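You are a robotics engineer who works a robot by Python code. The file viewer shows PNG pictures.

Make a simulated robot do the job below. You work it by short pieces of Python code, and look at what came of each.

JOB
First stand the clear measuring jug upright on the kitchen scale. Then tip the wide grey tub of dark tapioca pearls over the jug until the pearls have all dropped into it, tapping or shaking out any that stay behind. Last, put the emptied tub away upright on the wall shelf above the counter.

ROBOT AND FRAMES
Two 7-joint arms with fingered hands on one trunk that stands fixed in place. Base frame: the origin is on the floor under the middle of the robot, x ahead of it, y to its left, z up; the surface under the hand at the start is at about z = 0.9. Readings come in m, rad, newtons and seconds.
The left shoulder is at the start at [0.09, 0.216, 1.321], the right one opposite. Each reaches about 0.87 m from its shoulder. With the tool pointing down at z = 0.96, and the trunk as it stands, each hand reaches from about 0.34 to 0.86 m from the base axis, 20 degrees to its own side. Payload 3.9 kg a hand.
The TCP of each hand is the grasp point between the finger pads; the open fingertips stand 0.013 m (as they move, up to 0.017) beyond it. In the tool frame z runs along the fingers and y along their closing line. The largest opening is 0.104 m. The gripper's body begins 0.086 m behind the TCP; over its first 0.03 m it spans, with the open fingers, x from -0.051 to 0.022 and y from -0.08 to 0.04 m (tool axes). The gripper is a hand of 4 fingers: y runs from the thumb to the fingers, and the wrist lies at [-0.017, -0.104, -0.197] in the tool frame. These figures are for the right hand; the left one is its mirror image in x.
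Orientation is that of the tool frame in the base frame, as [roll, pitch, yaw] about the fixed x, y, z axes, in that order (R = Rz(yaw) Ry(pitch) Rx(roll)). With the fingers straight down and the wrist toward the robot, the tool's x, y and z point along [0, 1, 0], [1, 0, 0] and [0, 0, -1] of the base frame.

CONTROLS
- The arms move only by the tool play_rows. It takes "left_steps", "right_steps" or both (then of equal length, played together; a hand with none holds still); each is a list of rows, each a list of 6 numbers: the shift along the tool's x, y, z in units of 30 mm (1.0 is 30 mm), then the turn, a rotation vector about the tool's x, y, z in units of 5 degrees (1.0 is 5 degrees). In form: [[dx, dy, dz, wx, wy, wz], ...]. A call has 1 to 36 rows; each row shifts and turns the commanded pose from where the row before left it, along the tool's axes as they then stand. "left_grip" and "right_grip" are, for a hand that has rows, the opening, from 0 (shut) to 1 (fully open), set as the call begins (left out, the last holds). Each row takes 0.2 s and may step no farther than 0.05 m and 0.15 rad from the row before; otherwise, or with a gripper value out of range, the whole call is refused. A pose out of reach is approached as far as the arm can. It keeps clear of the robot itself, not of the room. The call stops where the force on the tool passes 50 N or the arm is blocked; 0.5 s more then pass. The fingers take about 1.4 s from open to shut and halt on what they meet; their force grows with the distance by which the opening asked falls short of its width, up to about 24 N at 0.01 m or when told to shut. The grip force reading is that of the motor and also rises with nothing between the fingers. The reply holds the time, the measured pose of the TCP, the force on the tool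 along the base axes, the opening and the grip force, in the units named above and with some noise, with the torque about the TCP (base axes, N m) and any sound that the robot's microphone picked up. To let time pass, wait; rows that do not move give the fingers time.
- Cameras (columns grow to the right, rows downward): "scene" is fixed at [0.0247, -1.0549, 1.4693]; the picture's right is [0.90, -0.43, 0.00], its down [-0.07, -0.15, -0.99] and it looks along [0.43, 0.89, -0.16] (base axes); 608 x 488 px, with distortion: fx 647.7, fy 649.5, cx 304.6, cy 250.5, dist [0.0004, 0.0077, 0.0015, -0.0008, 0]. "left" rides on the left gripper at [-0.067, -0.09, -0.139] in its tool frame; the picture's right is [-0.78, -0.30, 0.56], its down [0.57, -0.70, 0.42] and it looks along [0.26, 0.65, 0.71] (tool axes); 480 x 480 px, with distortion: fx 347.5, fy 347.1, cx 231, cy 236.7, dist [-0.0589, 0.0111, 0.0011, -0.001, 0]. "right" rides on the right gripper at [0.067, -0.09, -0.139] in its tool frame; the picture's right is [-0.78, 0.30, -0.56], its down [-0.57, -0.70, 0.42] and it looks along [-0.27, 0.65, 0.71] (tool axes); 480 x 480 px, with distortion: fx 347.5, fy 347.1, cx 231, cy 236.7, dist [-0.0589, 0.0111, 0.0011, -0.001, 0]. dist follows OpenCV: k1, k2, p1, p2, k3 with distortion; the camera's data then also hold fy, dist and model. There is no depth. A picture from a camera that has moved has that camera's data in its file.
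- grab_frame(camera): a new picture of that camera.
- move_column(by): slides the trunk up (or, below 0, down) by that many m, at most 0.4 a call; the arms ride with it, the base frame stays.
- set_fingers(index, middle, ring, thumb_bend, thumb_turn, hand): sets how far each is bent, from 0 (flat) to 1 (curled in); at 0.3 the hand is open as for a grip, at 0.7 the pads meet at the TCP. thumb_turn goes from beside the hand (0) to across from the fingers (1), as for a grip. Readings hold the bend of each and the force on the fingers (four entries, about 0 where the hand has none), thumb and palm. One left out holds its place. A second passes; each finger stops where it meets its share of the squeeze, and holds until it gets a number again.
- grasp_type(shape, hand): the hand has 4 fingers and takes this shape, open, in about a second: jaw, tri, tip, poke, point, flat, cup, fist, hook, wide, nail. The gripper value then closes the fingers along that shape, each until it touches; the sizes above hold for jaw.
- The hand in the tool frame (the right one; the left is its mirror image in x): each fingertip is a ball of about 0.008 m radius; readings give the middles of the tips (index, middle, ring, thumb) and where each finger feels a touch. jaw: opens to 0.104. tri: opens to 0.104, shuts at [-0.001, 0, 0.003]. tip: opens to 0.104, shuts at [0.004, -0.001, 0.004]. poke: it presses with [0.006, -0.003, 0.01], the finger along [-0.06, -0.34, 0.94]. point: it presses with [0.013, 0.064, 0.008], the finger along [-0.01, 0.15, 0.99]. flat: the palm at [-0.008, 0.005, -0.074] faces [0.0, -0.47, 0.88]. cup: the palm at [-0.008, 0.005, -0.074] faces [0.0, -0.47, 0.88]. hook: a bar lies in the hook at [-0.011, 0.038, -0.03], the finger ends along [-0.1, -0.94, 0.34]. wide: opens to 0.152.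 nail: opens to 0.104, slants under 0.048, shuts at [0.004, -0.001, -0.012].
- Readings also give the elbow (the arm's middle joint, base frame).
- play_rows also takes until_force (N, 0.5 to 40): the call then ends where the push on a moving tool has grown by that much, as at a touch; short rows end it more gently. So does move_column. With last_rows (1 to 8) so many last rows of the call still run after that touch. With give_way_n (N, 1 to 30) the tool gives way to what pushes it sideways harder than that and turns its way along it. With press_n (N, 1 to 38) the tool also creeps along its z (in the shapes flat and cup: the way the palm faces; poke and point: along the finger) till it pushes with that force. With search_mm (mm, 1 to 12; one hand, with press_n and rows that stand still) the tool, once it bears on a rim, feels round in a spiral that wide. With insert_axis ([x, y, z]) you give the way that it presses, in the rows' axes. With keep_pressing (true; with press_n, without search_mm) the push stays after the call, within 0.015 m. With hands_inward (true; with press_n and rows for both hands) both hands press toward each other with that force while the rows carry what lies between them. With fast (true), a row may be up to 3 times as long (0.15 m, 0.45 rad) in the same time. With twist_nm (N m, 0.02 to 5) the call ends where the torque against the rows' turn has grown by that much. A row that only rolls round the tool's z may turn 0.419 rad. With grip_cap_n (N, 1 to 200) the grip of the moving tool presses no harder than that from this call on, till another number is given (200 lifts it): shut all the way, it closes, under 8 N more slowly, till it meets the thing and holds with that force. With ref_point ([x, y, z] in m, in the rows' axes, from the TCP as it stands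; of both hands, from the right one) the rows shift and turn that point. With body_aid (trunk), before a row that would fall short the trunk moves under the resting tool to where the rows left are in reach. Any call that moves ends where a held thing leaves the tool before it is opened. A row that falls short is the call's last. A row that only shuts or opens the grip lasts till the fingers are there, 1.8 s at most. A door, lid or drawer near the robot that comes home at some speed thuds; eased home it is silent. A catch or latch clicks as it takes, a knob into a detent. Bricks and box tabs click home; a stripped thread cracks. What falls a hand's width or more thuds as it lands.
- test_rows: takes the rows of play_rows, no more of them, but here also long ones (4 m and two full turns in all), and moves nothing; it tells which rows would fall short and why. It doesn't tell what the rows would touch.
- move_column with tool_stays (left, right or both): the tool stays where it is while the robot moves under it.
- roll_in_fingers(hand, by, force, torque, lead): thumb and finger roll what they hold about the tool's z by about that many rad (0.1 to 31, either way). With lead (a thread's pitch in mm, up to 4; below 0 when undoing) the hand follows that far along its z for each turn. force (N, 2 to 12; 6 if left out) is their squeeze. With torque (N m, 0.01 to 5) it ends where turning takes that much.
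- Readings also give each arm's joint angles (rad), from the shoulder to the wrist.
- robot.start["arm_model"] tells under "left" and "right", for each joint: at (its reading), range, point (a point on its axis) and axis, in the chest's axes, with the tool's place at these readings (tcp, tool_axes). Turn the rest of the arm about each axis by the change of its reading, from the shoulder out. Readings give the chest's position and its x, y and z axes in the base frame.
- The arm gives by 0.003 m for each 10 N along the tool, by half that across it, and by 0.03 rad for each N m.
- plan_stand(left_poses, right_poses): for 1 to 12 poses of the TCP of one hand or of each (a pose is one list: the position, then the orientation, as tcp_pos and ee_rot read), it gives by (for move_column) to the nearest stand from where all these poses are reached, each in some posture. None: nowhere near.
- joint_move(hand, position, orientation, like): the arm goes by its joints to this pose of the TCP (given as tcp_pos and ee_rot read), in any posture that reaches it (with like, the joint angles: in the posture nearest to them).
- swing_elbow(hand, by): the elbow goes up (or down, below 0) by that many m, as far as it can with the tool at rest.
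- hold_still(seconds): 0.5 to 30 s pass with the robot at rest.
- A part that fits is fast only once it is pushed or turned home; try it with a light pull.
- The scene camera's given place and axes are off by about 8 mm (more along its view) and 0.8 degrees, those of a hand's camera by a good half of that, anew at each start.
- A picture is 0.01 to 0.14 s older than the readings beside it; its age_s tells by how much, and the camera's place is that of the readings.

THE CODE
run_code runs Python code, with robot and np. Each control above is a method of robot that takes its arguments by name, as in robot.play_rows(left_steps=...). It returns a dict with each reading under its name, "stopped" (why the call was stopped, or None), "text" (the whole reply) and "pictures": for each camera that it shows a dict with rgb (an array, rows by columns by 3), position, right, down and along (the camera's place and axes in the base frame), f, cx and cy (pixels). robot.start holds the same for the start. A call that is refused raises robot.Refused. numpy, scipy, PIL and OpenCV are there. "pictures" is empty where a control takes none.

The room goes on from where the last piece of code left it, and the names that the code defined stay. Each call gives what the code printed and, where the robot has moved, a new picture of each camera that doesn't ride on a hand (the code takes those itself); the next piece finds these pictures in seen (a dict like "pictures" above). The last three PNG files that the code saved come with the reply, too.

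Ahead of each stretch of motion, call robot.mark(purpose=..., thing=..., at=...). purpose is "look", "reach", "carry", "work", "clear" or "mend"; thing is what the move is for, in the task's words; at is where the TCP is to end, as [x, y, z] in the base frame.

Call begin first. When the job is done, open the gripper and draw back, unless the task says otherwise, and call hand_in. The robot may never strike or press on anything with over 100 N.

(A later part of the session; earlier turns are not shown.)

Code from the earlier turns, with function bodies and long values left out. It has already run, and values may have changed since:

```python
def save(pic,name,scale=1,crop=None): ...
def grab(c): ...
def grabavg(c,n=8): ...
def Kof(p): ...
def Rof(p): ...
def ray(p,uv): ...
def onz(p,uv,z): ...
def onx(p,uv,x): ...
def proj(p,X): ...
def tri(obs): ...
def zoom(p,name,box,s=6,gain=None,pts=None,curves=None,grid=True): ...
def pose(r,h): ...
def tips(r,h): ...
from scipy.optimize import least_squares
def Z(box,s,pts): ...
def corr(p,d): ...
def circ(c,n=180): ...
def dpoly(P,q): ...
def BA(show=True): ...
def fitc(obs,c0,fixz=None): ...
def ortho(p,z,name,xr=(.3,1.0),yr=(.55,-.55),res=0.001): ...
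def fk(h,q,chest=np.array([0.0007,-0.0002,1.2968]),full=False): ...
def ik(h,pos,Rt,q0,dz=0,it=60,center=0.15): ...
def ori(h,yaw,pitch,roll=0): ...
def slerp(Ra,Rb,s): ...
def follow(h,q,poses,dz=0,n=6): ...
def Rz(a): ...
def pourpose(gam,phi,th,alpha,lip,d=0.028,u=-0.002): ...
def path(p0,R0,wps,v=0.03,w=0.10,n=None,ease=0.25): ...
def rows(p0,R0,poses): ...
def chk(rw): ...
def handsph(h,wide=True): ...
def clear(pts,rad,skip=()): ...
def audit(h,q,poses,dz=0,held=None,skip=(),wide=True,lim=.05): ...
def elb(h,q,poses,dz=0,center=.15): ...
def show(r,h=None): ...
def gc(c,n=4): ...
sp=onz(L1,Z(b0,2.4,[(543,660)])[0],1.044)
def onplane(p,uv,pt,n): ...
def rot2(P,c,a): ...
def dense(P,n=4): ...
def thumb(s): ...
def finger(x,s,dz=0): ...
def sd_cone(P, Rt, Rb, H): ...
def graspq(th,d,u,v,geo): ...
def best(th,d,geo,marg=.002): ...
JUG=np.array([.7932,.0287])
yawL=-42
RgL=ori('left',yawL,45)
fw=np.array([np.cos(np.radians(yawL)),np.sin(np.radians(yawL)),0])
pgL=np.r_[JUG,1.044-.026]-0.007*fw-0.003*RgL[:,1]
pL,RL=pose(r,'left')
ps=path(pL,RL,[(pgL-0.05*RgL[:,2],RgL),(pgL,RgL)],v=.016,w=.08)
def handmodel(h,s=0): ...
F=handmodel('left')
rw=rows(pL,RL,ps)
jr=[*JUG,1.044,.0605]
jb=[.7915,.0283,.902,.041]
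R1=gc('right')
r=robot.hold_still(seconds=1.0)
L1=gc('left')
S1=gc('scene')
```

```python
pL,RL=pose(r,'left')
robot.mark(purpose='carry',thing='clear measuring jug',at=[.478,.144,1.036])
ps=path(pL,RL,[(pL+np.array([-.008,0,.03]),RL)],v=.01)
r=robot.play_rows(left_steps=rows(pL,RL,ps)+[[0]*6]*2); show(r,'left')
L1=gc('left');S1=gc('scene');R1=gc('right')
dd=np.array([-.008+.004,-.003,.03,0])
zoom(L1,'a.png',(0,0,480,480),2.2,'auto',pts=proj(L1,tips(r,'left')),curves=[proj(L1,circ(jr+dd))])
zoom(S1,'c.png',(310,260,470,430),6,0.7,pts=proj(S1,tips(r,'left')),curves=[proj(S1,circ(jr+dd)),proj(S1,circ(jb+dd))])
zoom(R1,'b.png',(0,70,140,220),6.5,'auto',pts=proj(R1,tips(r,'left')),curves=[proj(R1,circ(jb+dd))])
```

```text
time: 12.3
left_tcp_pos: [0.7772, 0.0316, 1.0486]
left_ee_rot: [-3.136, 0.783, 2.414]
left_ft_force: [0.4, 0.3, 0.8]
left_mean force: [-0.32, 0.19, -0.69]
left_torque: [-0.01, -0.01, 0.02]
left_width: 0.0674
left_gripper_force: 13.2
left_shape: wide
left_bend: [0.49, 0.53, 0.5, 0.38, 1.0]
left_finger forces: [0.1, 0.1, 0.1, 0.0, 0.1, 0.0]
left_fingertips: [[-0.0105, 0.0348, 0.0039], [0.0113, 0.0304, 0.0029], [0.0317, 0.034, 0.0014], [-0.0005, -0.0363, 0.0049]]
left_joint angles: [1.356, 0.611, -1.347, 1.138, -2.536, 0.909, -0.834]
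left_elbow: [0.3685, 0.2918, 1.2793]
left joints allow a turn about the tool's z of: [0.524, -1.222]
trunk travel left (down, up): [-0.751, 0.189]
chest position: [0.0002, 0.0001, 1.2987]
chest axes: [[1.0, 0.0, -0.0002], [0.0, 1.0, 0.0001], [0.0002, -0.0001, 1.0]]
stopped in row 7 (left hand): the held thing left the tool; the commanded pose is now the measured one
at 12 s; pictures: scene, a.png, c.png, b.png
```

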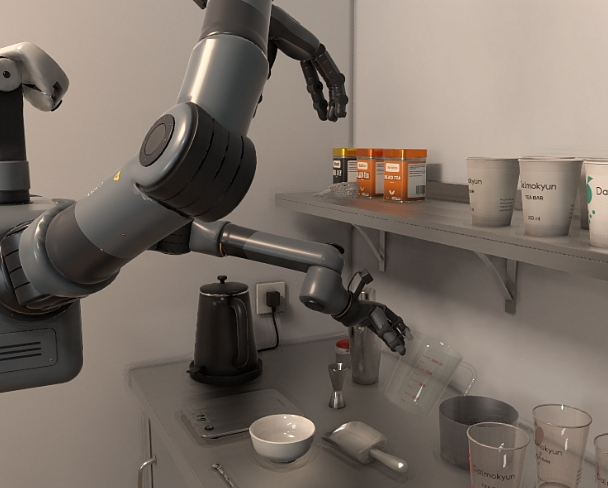

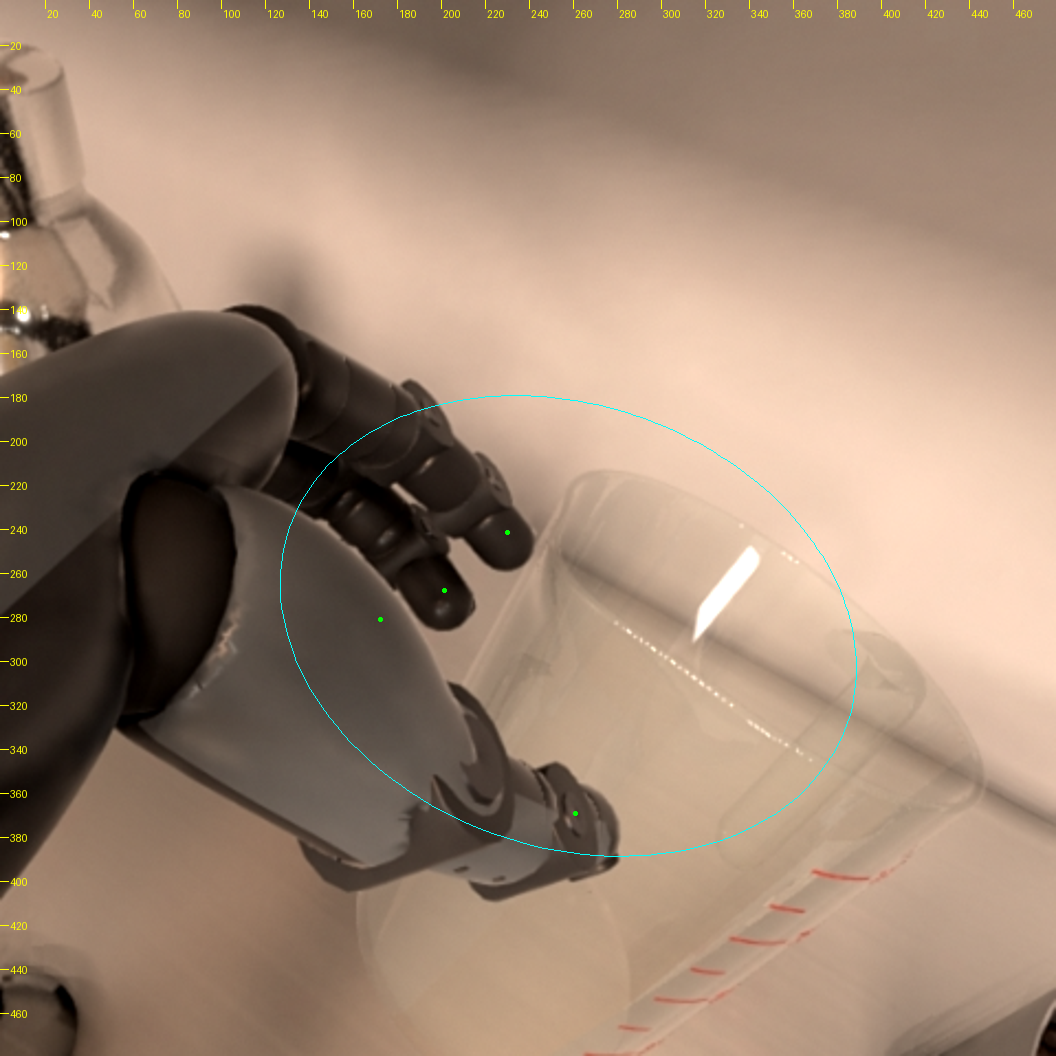

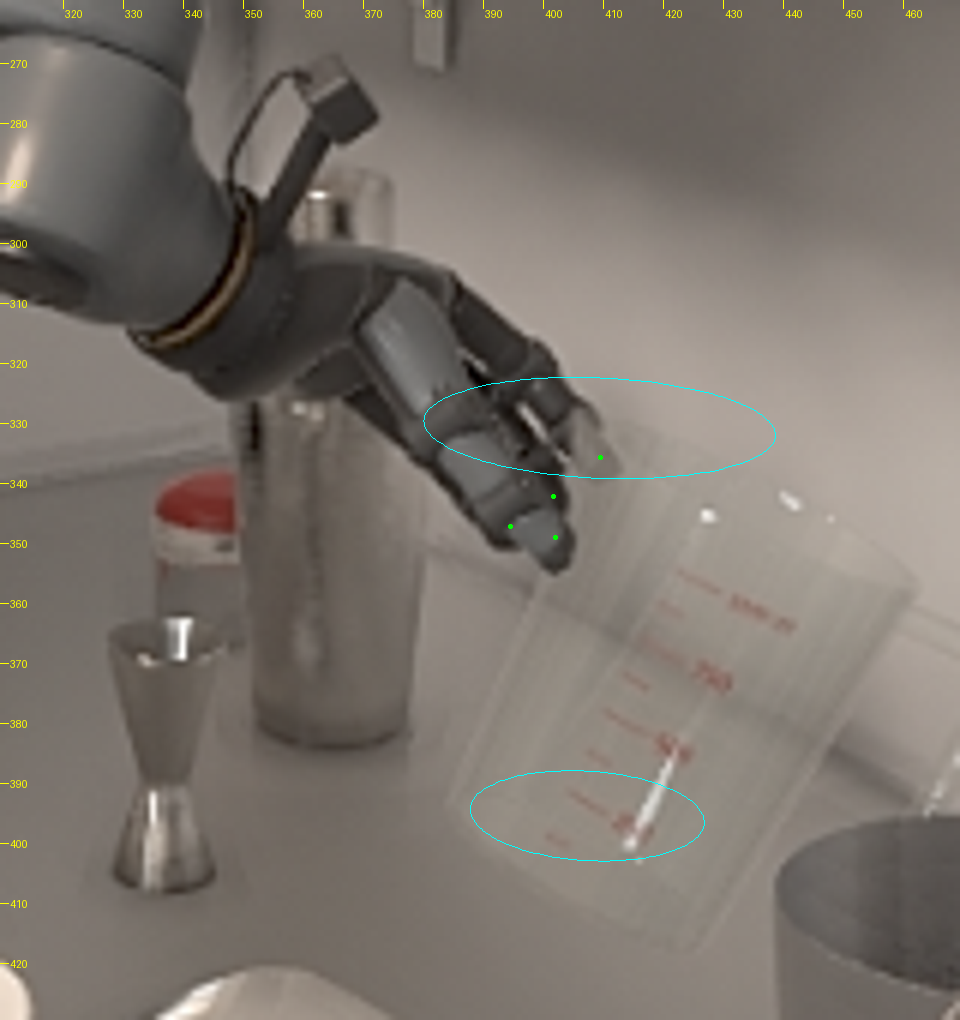

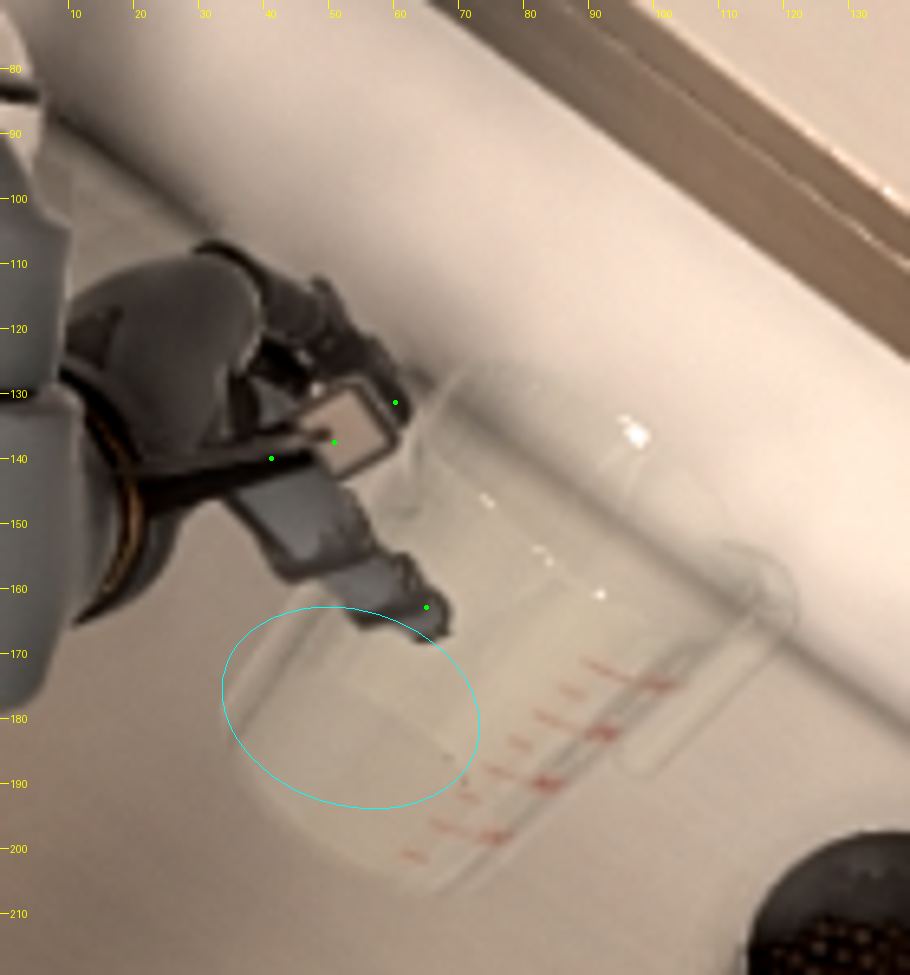

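```python
r=robot.grab_frame(camera='scene'); show(r,'left')
L2=gc('left',10);S2=gc('scene',12);R2=gc('right',12)
r=robot.grab_frame(camera='scene'); print(r['time'])
zoom(L2,'a.png',(140,180,480,480),3.4,'auto')
zoom(S2,'c.png',(375,315,490,430),10,'auto')
zoom(R2,'b.png',(25,110,135,220),10,'auto')
```

```text
taken
Traceback (most recent call last):
  File "code23", line 4, in <module>
    r=robot.grab_frame(camera='scene'); print(r['time'])
                                              ~^^^^^^^^
KeyError: 'time'
at 12 s; pictures: none, as the robot has not moved
```

```python
print(r.keys())
zoom(L2,'a.png',(140,180,480,480),3.4,'auto')
zoom(S2,'c.png',(375,315,490,430),10,'auto')
zoom(R2,'b.png',(25,110,135,220),10,'auto')
print(np.abs(L2['rgb']-L1['rgb']).mean(),np.abs(S2['rgb']-S1['rgb'])[320:420,380:480].mean(),np.abs(S2['rgb']-S1['rgb'])[320:420,200:300].mean())
```

```text
dict_keys(['stopped', 'text', 'taken', 'pictures'])
2.320457826967593 0.37032499999999996 0.36849166666666666
at 12 s; pictures: a.png, c.png, b.png
```

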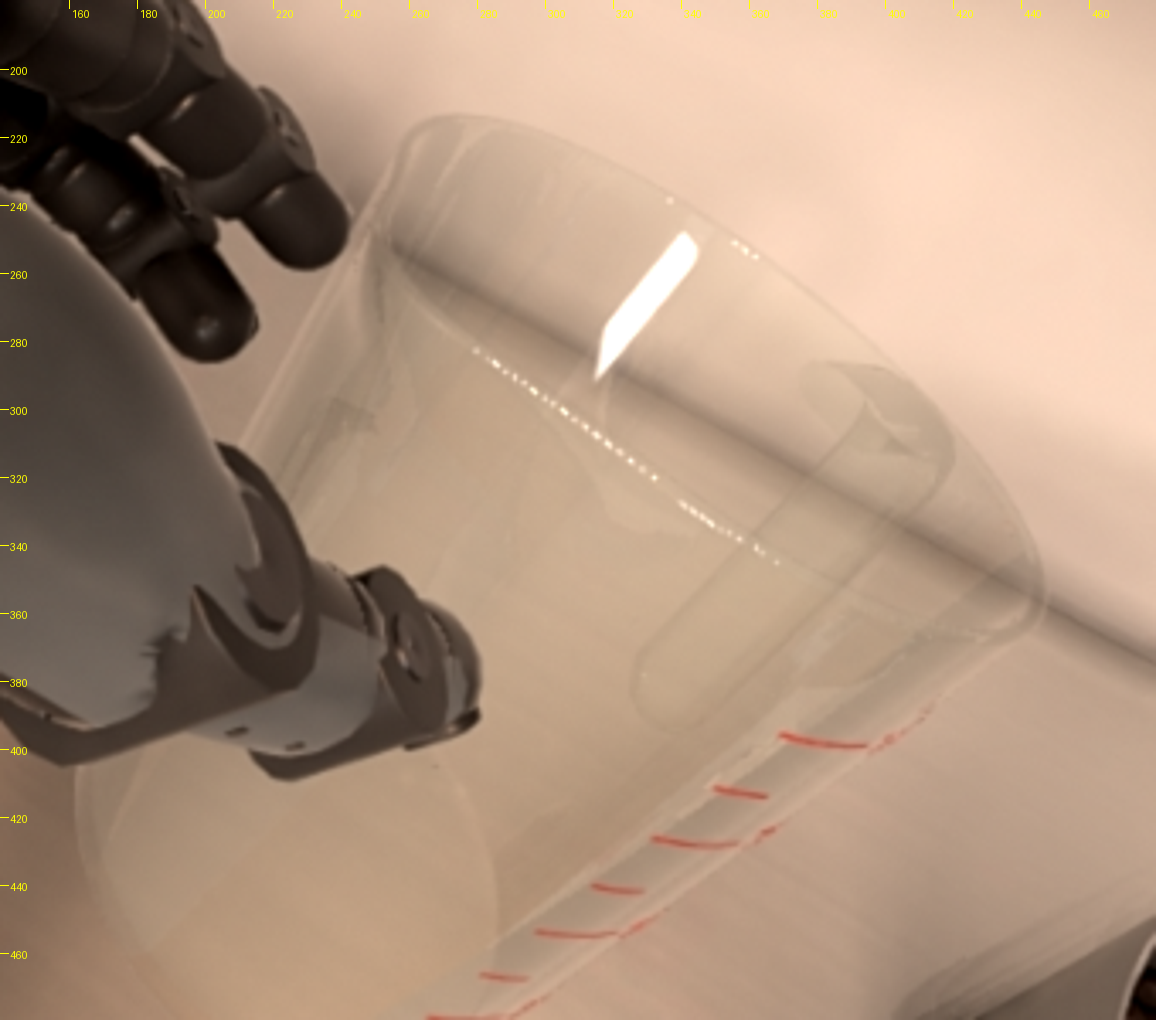

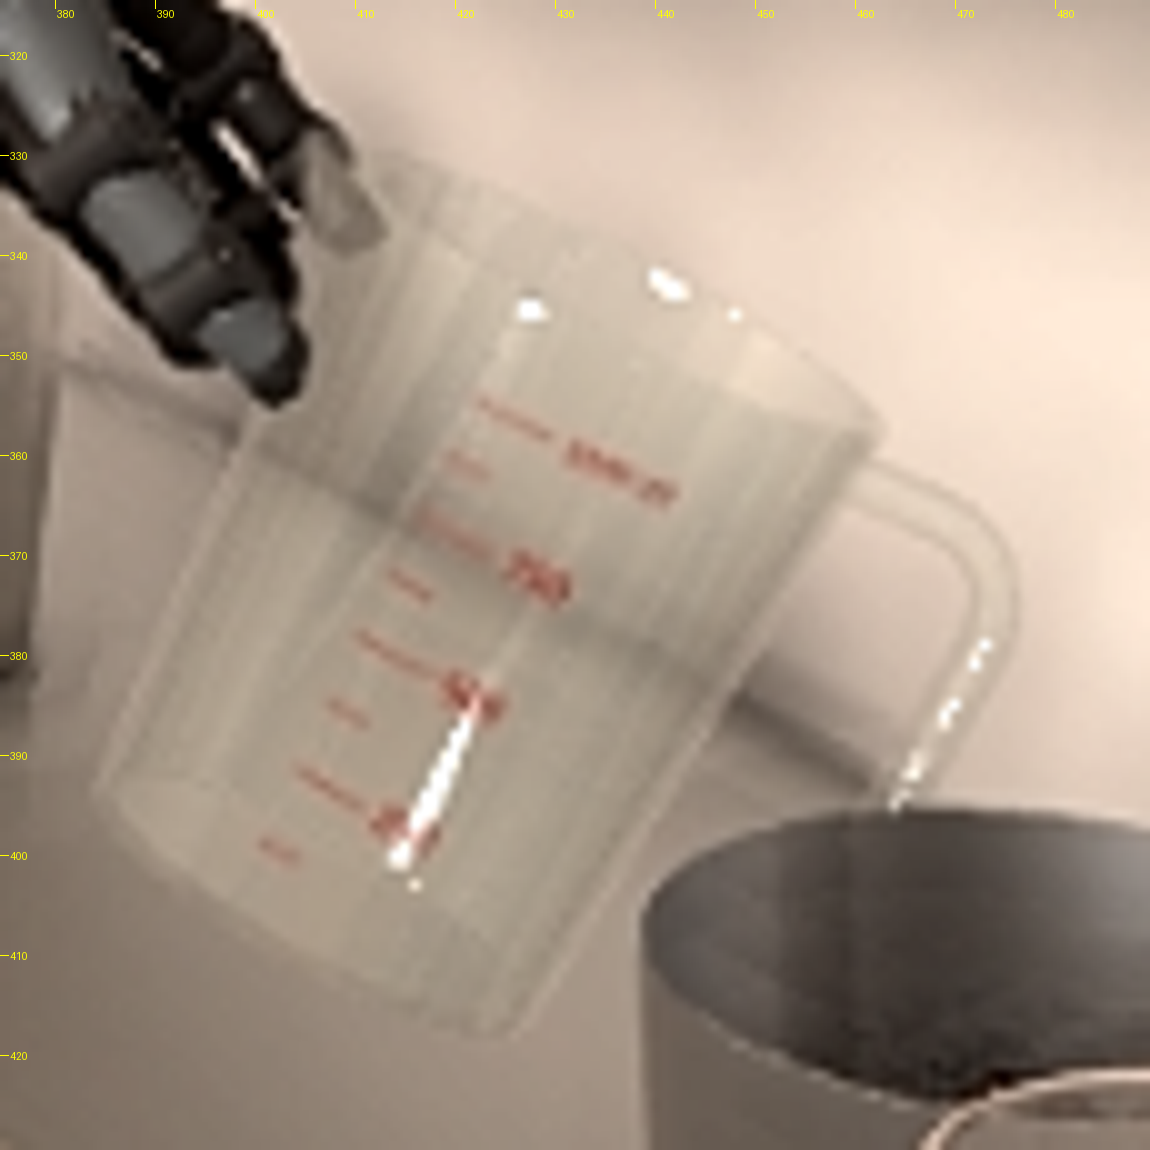

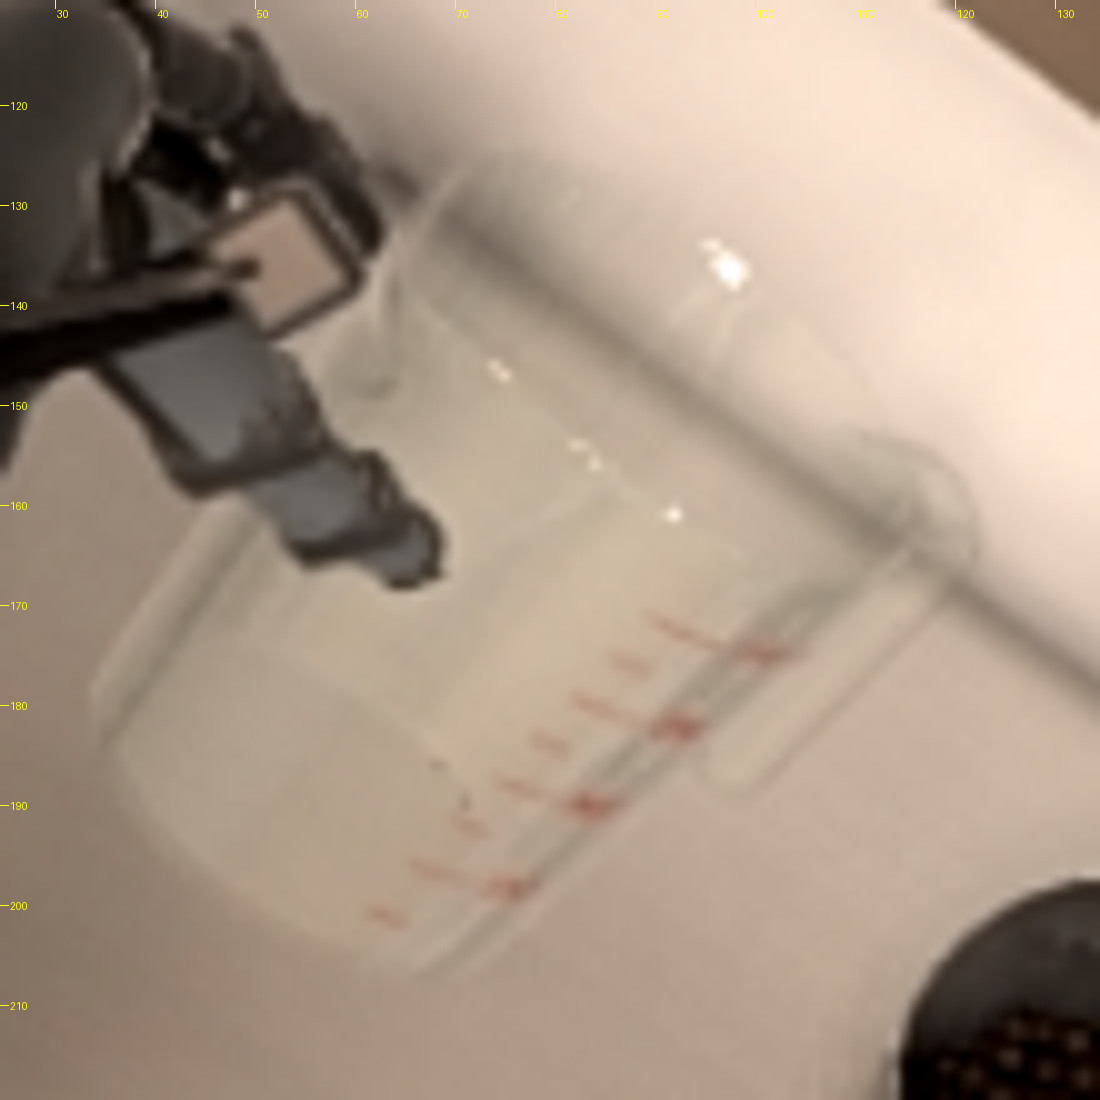

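```python
def circ3(c,a,rad,n=180):
    a=a/np.linalg.norm(a); e1=np.cross(a,[0.01,1,0.02]); e1/=np.linalg.norm(e1); e2=np.cross(a,e1); t=np.linspace(0,2*np.pi,n+1)
    return c+rad*(np.outer(np.cos(t),e1)+np.outer(np.sin(t),e2))
bl,bs,br=(140,180),(375,315),(25,110)
rimo=[(L2,Z(bl,3.4,[(500,122),(600,162),(700,218),(800,287),(900,375),(980,465),(1035,555),(1048,598),(1020,640)])),(S2,Z(bs,10,[(500,185),(600,235),(830,372),(885,425)])),(R2,Z(br,10,[(540,155),(800,322),(865,390)]))]
rimm=[(L2,Z(bl,3.4,[(477,350),(560,408),(655,477),(720,525),(778,562),(745,248),(670,200)])),(S2,Z(bs,10,[(735,314),(531,309),(750,415)])),(R2,Z(br,10,[(497,370),(580,445),(595,463),(673,514)]))]
boto=[(S2,Z(bs,10,[(95,795),(140,850),(250,925),(400,1010),(490,1038)])),(R2,Z(br,10,[(92,700),(110,765),(200,865),(330,950),(420,975)])),(L2,Z(bl,3.4,[(78,800),(100,880),(150,960)]))]
def resj(x):
    c=x[:3]; a=np.array([x[3],x[4],1]); a/=np.linalg.norm(a); rr=[]
    for p,q in rimo: rr+=list(dpoly(proj(p,circ3(c,a,x[5])),q))
    for p,q in rimm: rr+=list(dpoly(proj(p,circ3(c,a,x[5]-.001)),q))
    for p,q in boto: rr+=list(dpoly(proj(p,circ3(c-a*x[7],a,x[6])),q)/1.5)
    rr+=[(x[5]-.0605)/.001,(x[6]-.047)/.003,(x[7]-.143)/.002]
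    return np.array(rr)
s=least_squares(resj,[.85,-.02,1.04,.35,-.35,.0605,.047,.143],x_scale=.01,loss='soft_l1')
print(s.x,s.fun.round(1))
jc=s.x[:3]; ja=np.array([s.x[3],s.x[4],1]); ja/=np.linalg.norm(ja)
print('tilt',np.degrees(np.arccos(ja[2])),'az',np.degrees(np.arctan2(ja[1],ja[0])),'lowest',circ3(jc-ja*s.x[7],ja,s.x[6])[:,2].min(),'base c',jc-ja*s.x[7])
print('handle tip',tri([(L2,Z(bl,3.4,[(670,705)])[0]),(R2,Z(br,10,[(730,770)])[0])]))
print('handle bend',tri([(L2,Z(bl,3.4,[(915,440)])[0]),(R2,Z(br,10,[(935,500)])[0]),(S2,Z(bs,10,[(985,560)])[0])]))
for nm,p,bx,sc_ in (('a.png',L2,(140,180,480,480),3.4),('c.png',S2,(375,315,490,430),8),('b.png',R2,(25,110,135,220),8)):
    zoom(p,nm,bx,sc_,'auto',curves=[proj(p,circ3(jc,ja,s.x[5])),proj(p,circ3(jc-ja*s.x[7],ja,s.x[6]))])
```

```text
[ 0.8285 -0.0147  1.0516  0.4658 -0.1619  0.0618  0.0487  0.1426] [-0.3 -0.3 -0.   0.4  0.1 -0.3 -0.3  0.7  0.3  0.5  0.2  0.2 -0.2 -0.3
 -0.9 -0.6  5.7  0.8 -1.3 -0.7 -0.4  0.4  0.2 -0.1  1.4  1.1  0.5 -0.3
  0.1 -0.4  0.2  0.1 -0.2  0.5  1.   0.5 -0.1 -1.  -0.7 -0.3  1.4  0.1
 -1.1  1.3  0.6 -0.2]
tilt 26.249567019734755 az -19.172189146236185 lowest 0.9021553258255586 base c [0.7689 0.006  0.9237]
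handle tip (array([ 0.8416, -0.0554,  0.9248]), [0.0005, 0.0005])
handle bend (array([ 0.8825, -0.0652,  1.0017]), [0.0034, 0.0046, 0.002])
at 12 s; pictures: a.png, c.png, b.png
```

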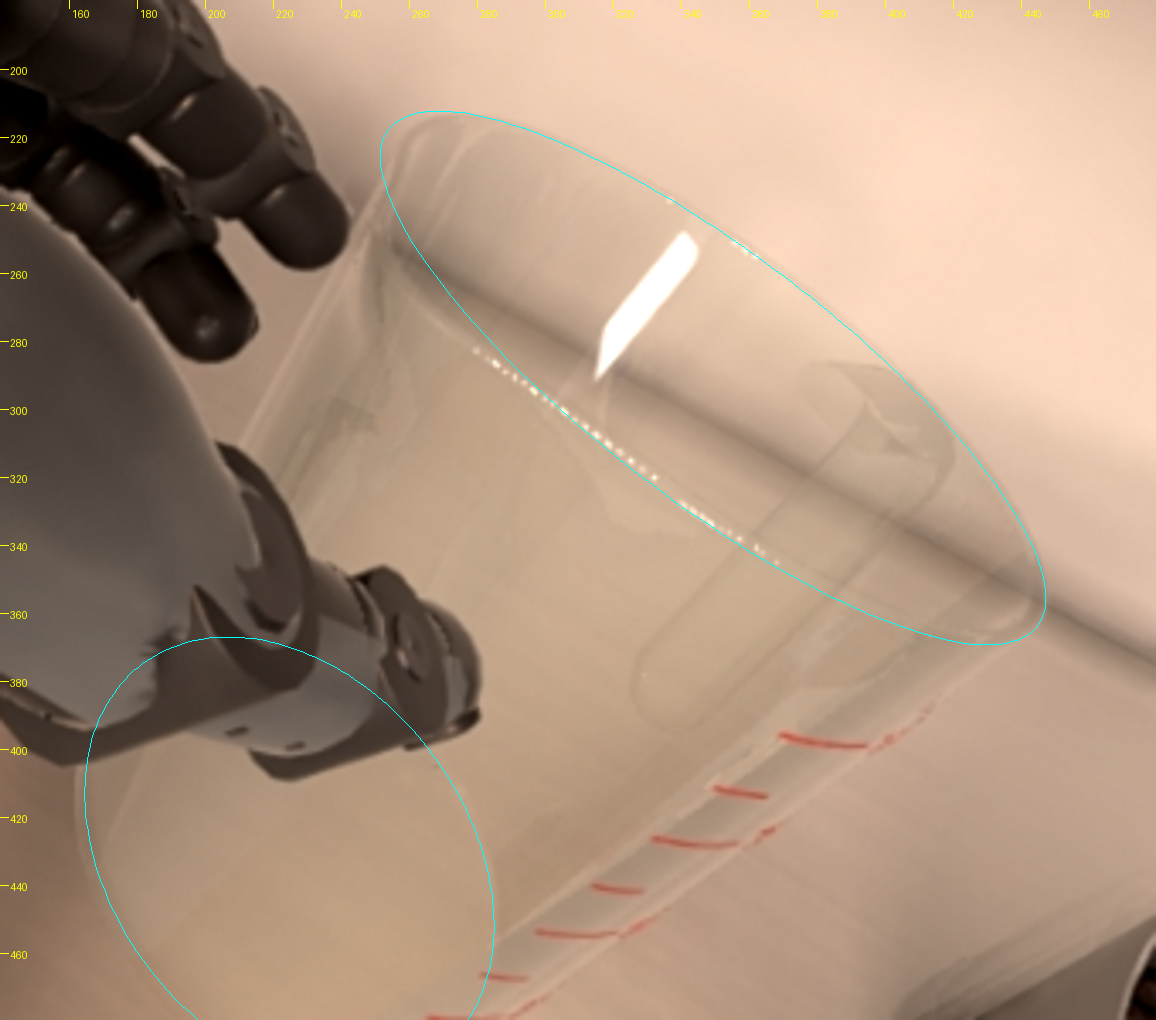

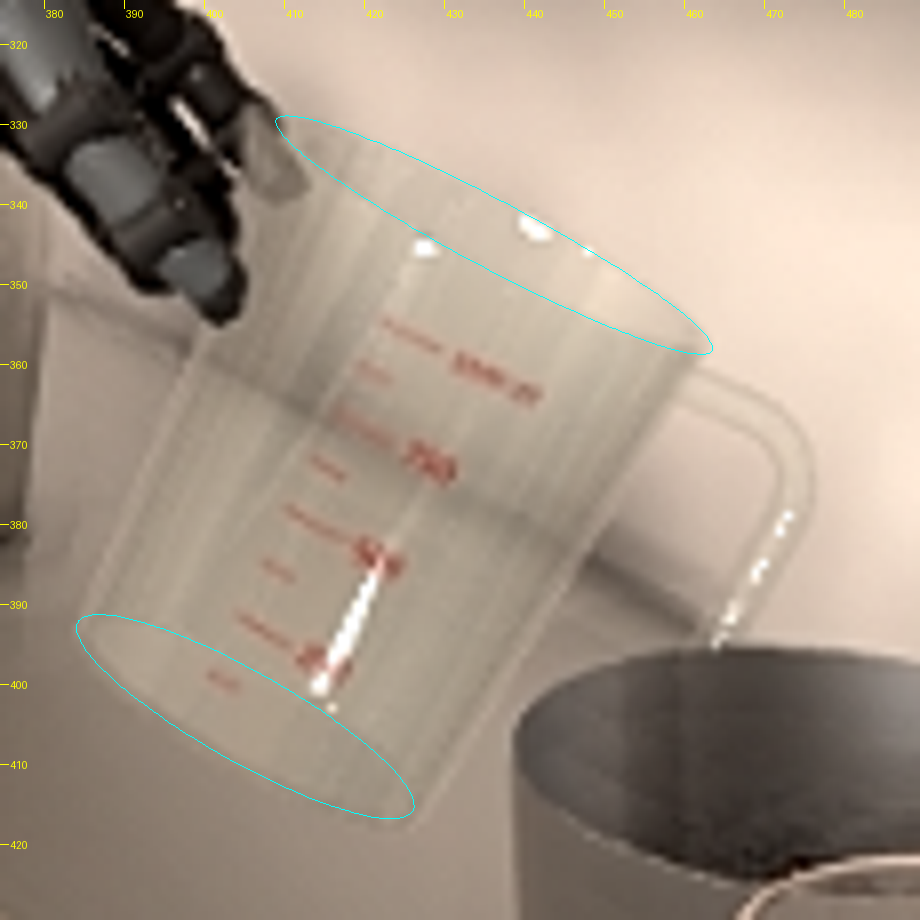

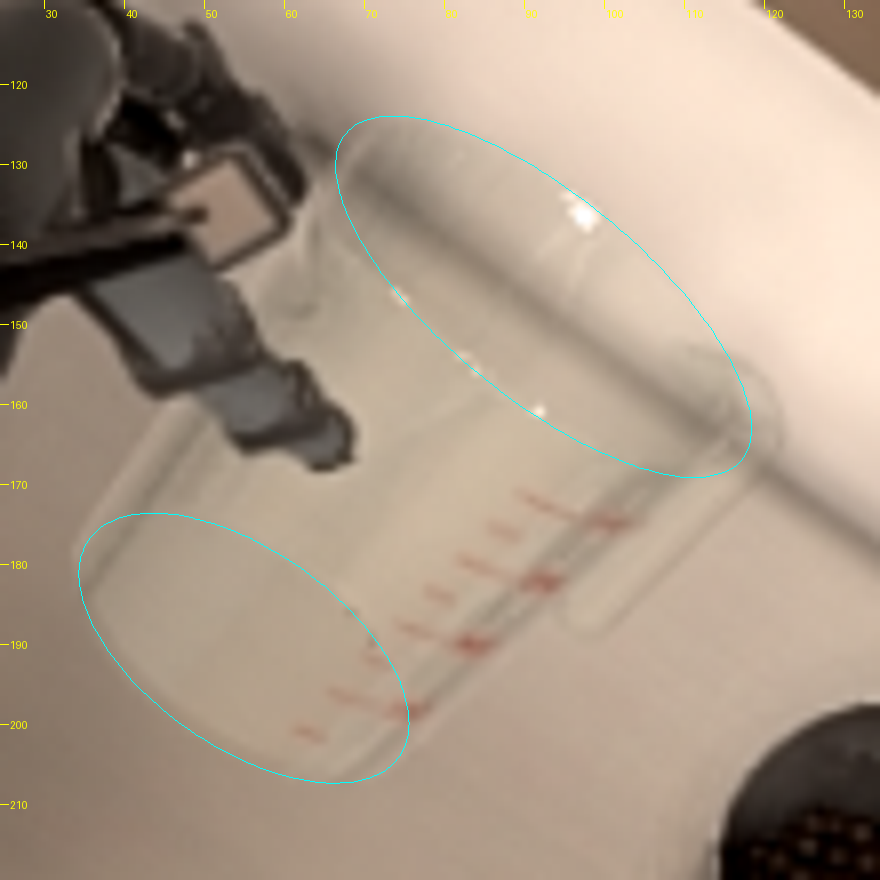

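```python
print(r['taken'])
robot.mark(purpose='mend',thing='clear measuring jug',at=[.777,.032,1.049])
r=robot.hold_still(seconds=1.5); show(r,'left')
L3=gc('left',6);S3=gc('scene',8);R3=gc('right',8)
zoom(L3,'a.png',(0,100,480,480),2.4,'auto')
zoom(S3,'c.png',(350,300,500,440),7,'auto')
zoom(R3,'b.png',(10,100,150,240),7,'auto')
```

```text
time: 13.9
left_tcp_pos: [0.7772, 0.0316, 1.0485]
left_ee_rot: [-3.136, 0.783, 2.414]
left_ft_force: [0.5, 0.2, -0.4]
left_mean force: [-0.22, -0.12, 0.18]
left_torque: [0.0, 0.0, 0.02]
left_width: 0.0102
left_gripper_force: 0.0
left_shape: wide
left_bend: [0.67, 0.69, 0.7, 0.63, 1.0]
left_finger forces: [0.0, 0.0, 0.0, 0.0, 0.1, 0.0]
left_fingertips: [[-0.0085, 0.011, 0.0041], [0.0113, 0.0078, 0.0035], [0.0296, 0.0091, 0.0004], [0.0003, -0.0188, 0.0032]]
left_joint angles: [1.356, 0.611, -1.347, 1.138, -2.536, 0.909, -0.834]
left_elbow: [0.3685, 0.2918, 1.2793]
trunk travel left (down, up): [-0.751, 0.189]
chest position: [0.0001, 0.0001, 1.2987]
chest axes: [[1.0, 0.0, -0.0002], [0.0, 1.0, 0.0001], [0.0002, -0.0001, 1.0]]
at 14 s; pictures: scene, a.png, c.png, b.png
```

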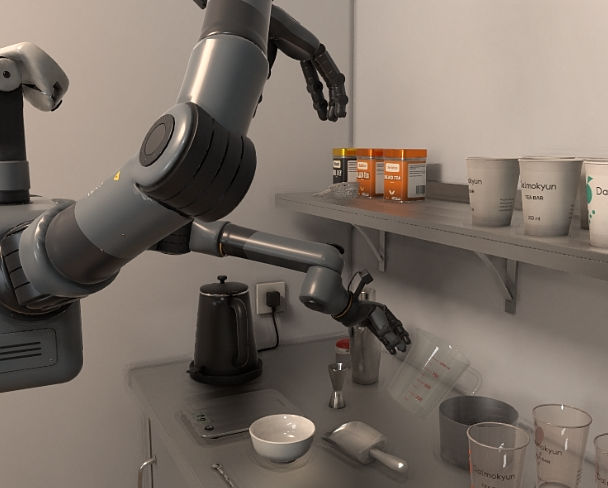

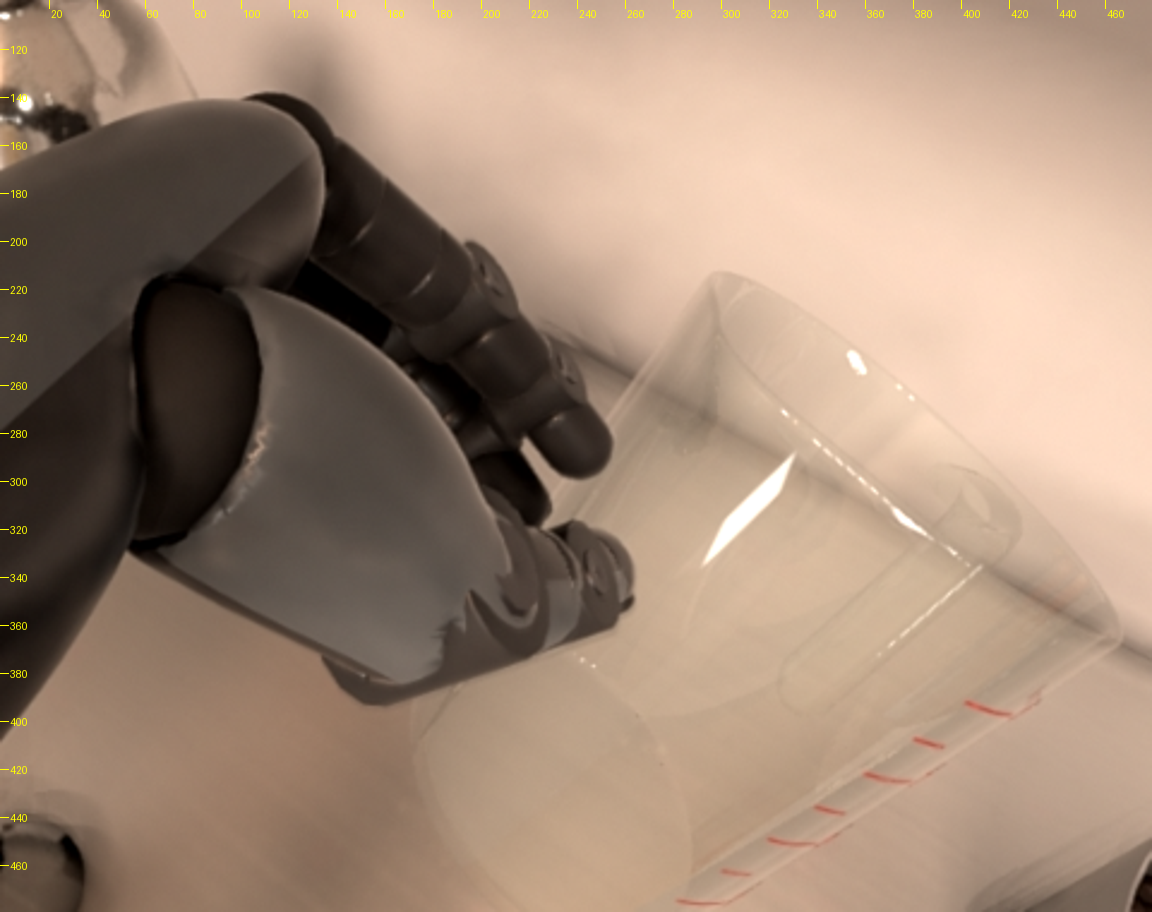

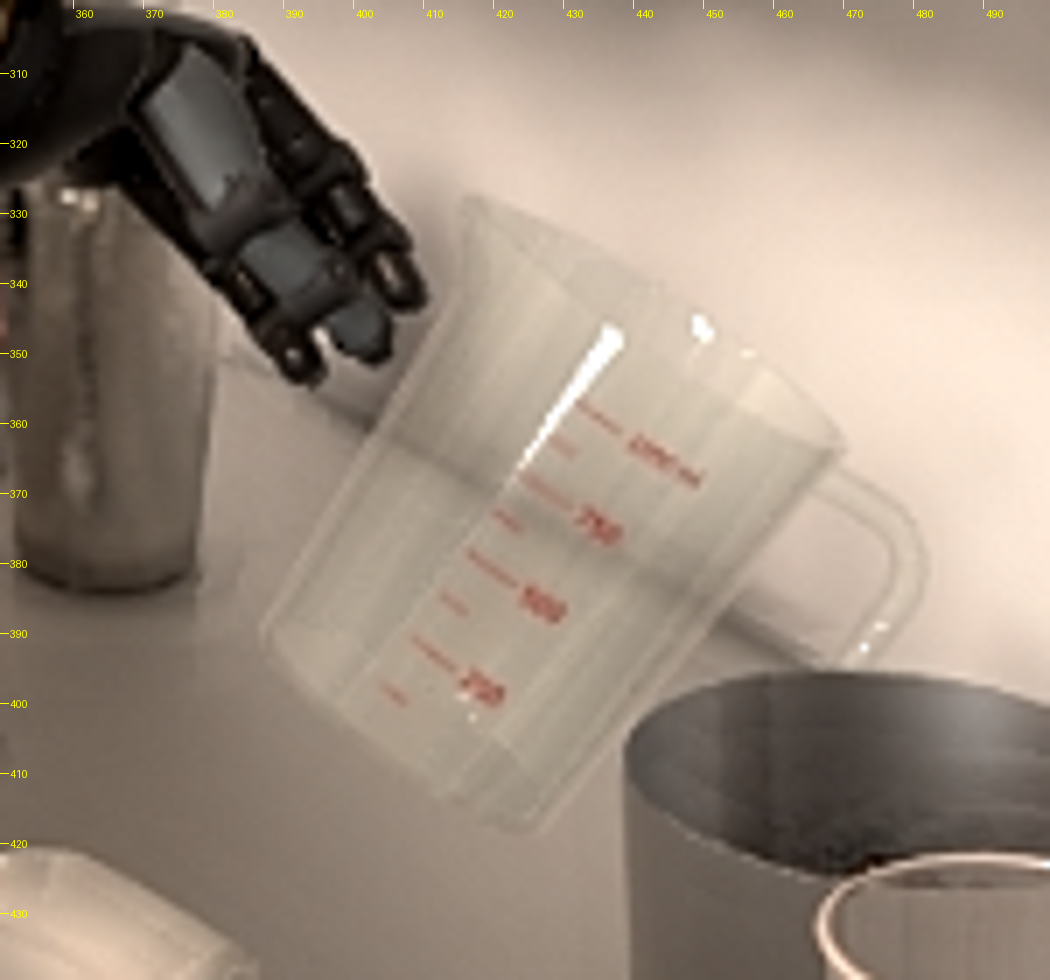

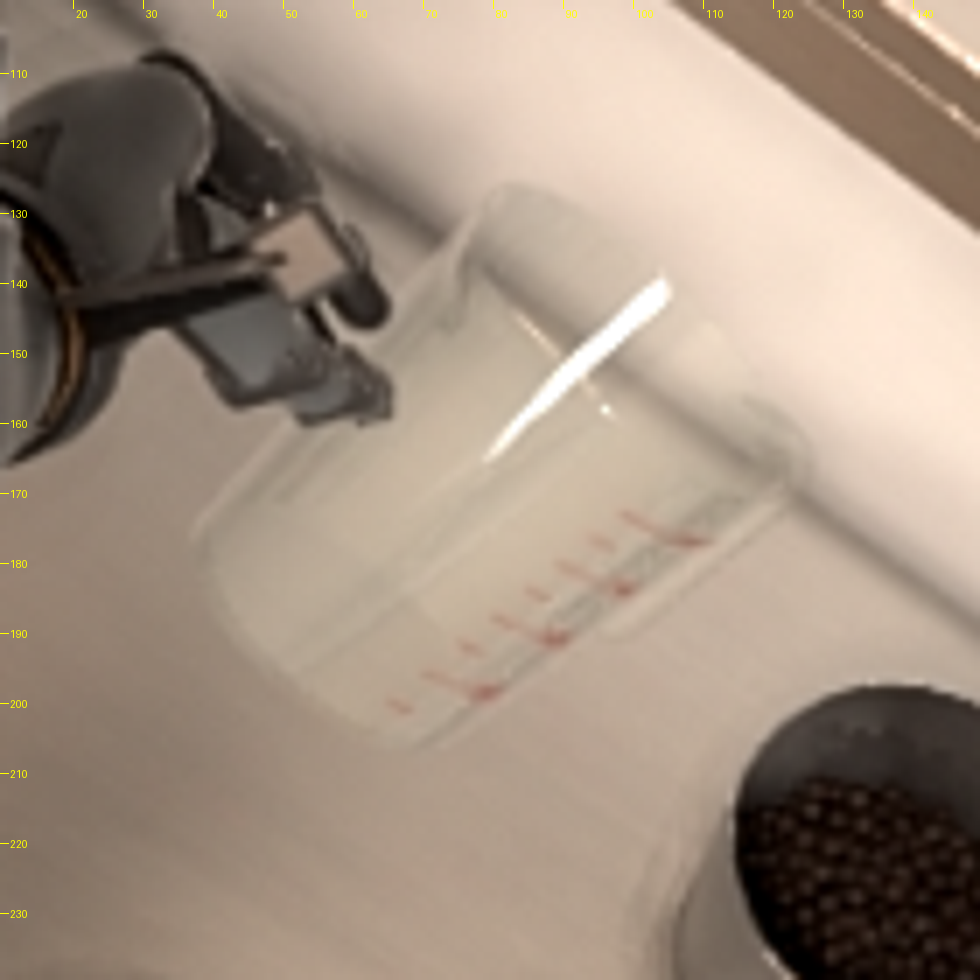

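```python
rr_=r
bl,bs,br=(0,100),(350,300),(10,100)
rimo=[(L3,Z(bl,2.4,[(730,272),(800,303),(900,378),(1000,468),(1075,555),(1122,628),(1115,648)])),(S3,Z(bs,7,[(470,193),(560,230),(650,283),(790,385),(847,447)])),(R3,Z(br,7,[(520,185),(580,212),(720,335)]))]
rimm=[(L3,Z(bl,2.4,[(718,335),(785,412),(820,443),(870,487),(910,522),(955,553),(1000,582),(900,386),(913,399)])),(S3,Z(bs,7,[(747,353),(612,332),(560,290),(740,413)])),(R3,Z(br,7,[(520,320),(560,362),(606,409)]))]
boto=[(S3,Z(bs,7,[(260,630),(290,680),(380,760),(470,820),(520,833)])),(R3,Z(br,7,[(195,535),(215,600),(290,690),(390,748)])),(L3,Z(bl,2.4,[(412,735),(430,800),(480,880)]))]
s=least_squares(resj,[.85,-.02,1.04,.5,-.35,.0605,.047,.143],x_scale=.01,loss='soft_l1')
print(s.x,s.fun.round(1))
jc=s.x[:3]; ja=np.array([s.x[3],s.x[4],1]); ja/=np.linalg.norm(ja)
bc=circ3(jc-ja*s.x[7],ja,s.x[6])
print('tilt',np.degrees(np.arccos(ja[2])),'az',np.degrees(np.arctan2(ja[1],ja[0])),'lowest',bc[bc[:,2].argmin()],'base c',jc-ja*s.x[7])
print('handle tip',onz(L3,Z(bl,2.4,[(805,700)])[0],.905),onz(R3,Z(br,7,[(610,632)])[0],.905))
hb=tri([(L3,Z(bl,2.4,[(985,515)])[0]),(R3,Z(br,7,[(780,450)])[0]),(S3,Z(bs,7,[(905,535)])[0])]); print('handle bend',hb)
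print('com-ish',jc-ja*.078)
for nm,p,bx,sc_ in (('a.png',L3,(140,180,480,480),3.4),('c.png',S3,(375,315,490,430),8),('b.png',R3,(25,110,135,220),8)):
    zoom(p,nm,bx,sc_,'auto',curves=[proj(p,circ3(jc,ja,s.x[5])),proj(p,bc)])
```

```text
[ 0.8392 -0.0275  1.0498  0.5665 -0.2567  0.0624  0.0481  0.1434] [ 0.   2.8  2.2  1.6 -0.6 -0.2  1.   2.  -0.4 -0.4 -0.4  0.2 -1.1 -1.1
 -1.1  0.5  1.   0.  -0.4  0.  -1.4 -2.6 -0.2 -1.  -0.6  1.   0.6  0.9
  0.6 -0.1 -0.1  0.   0.1  0.4  1.1  1.   0.5 -0.5 -0.5 -0.1  1.1 -0.3
 -0.7  1.9  0.4  0.2]
tilt 31.880023561467617 az -24.372493073272093 lowest [ 0.8071 -0.0138  0.9027] base c [0.7702 0.0037 0.9281]
handle tip [ 0.8485 -0.0592  0.905 ] [ 0.8472 -0.0563  0.905 ]
handle bend (array([ 0.8905, -0.0729,  0.9897]), [0.0017, 0.0034, 0.0031])
com-ish [ 0.8017 -0.0105  0.9836]
at 14 s; pictures: a.png, c.png, b.png
```

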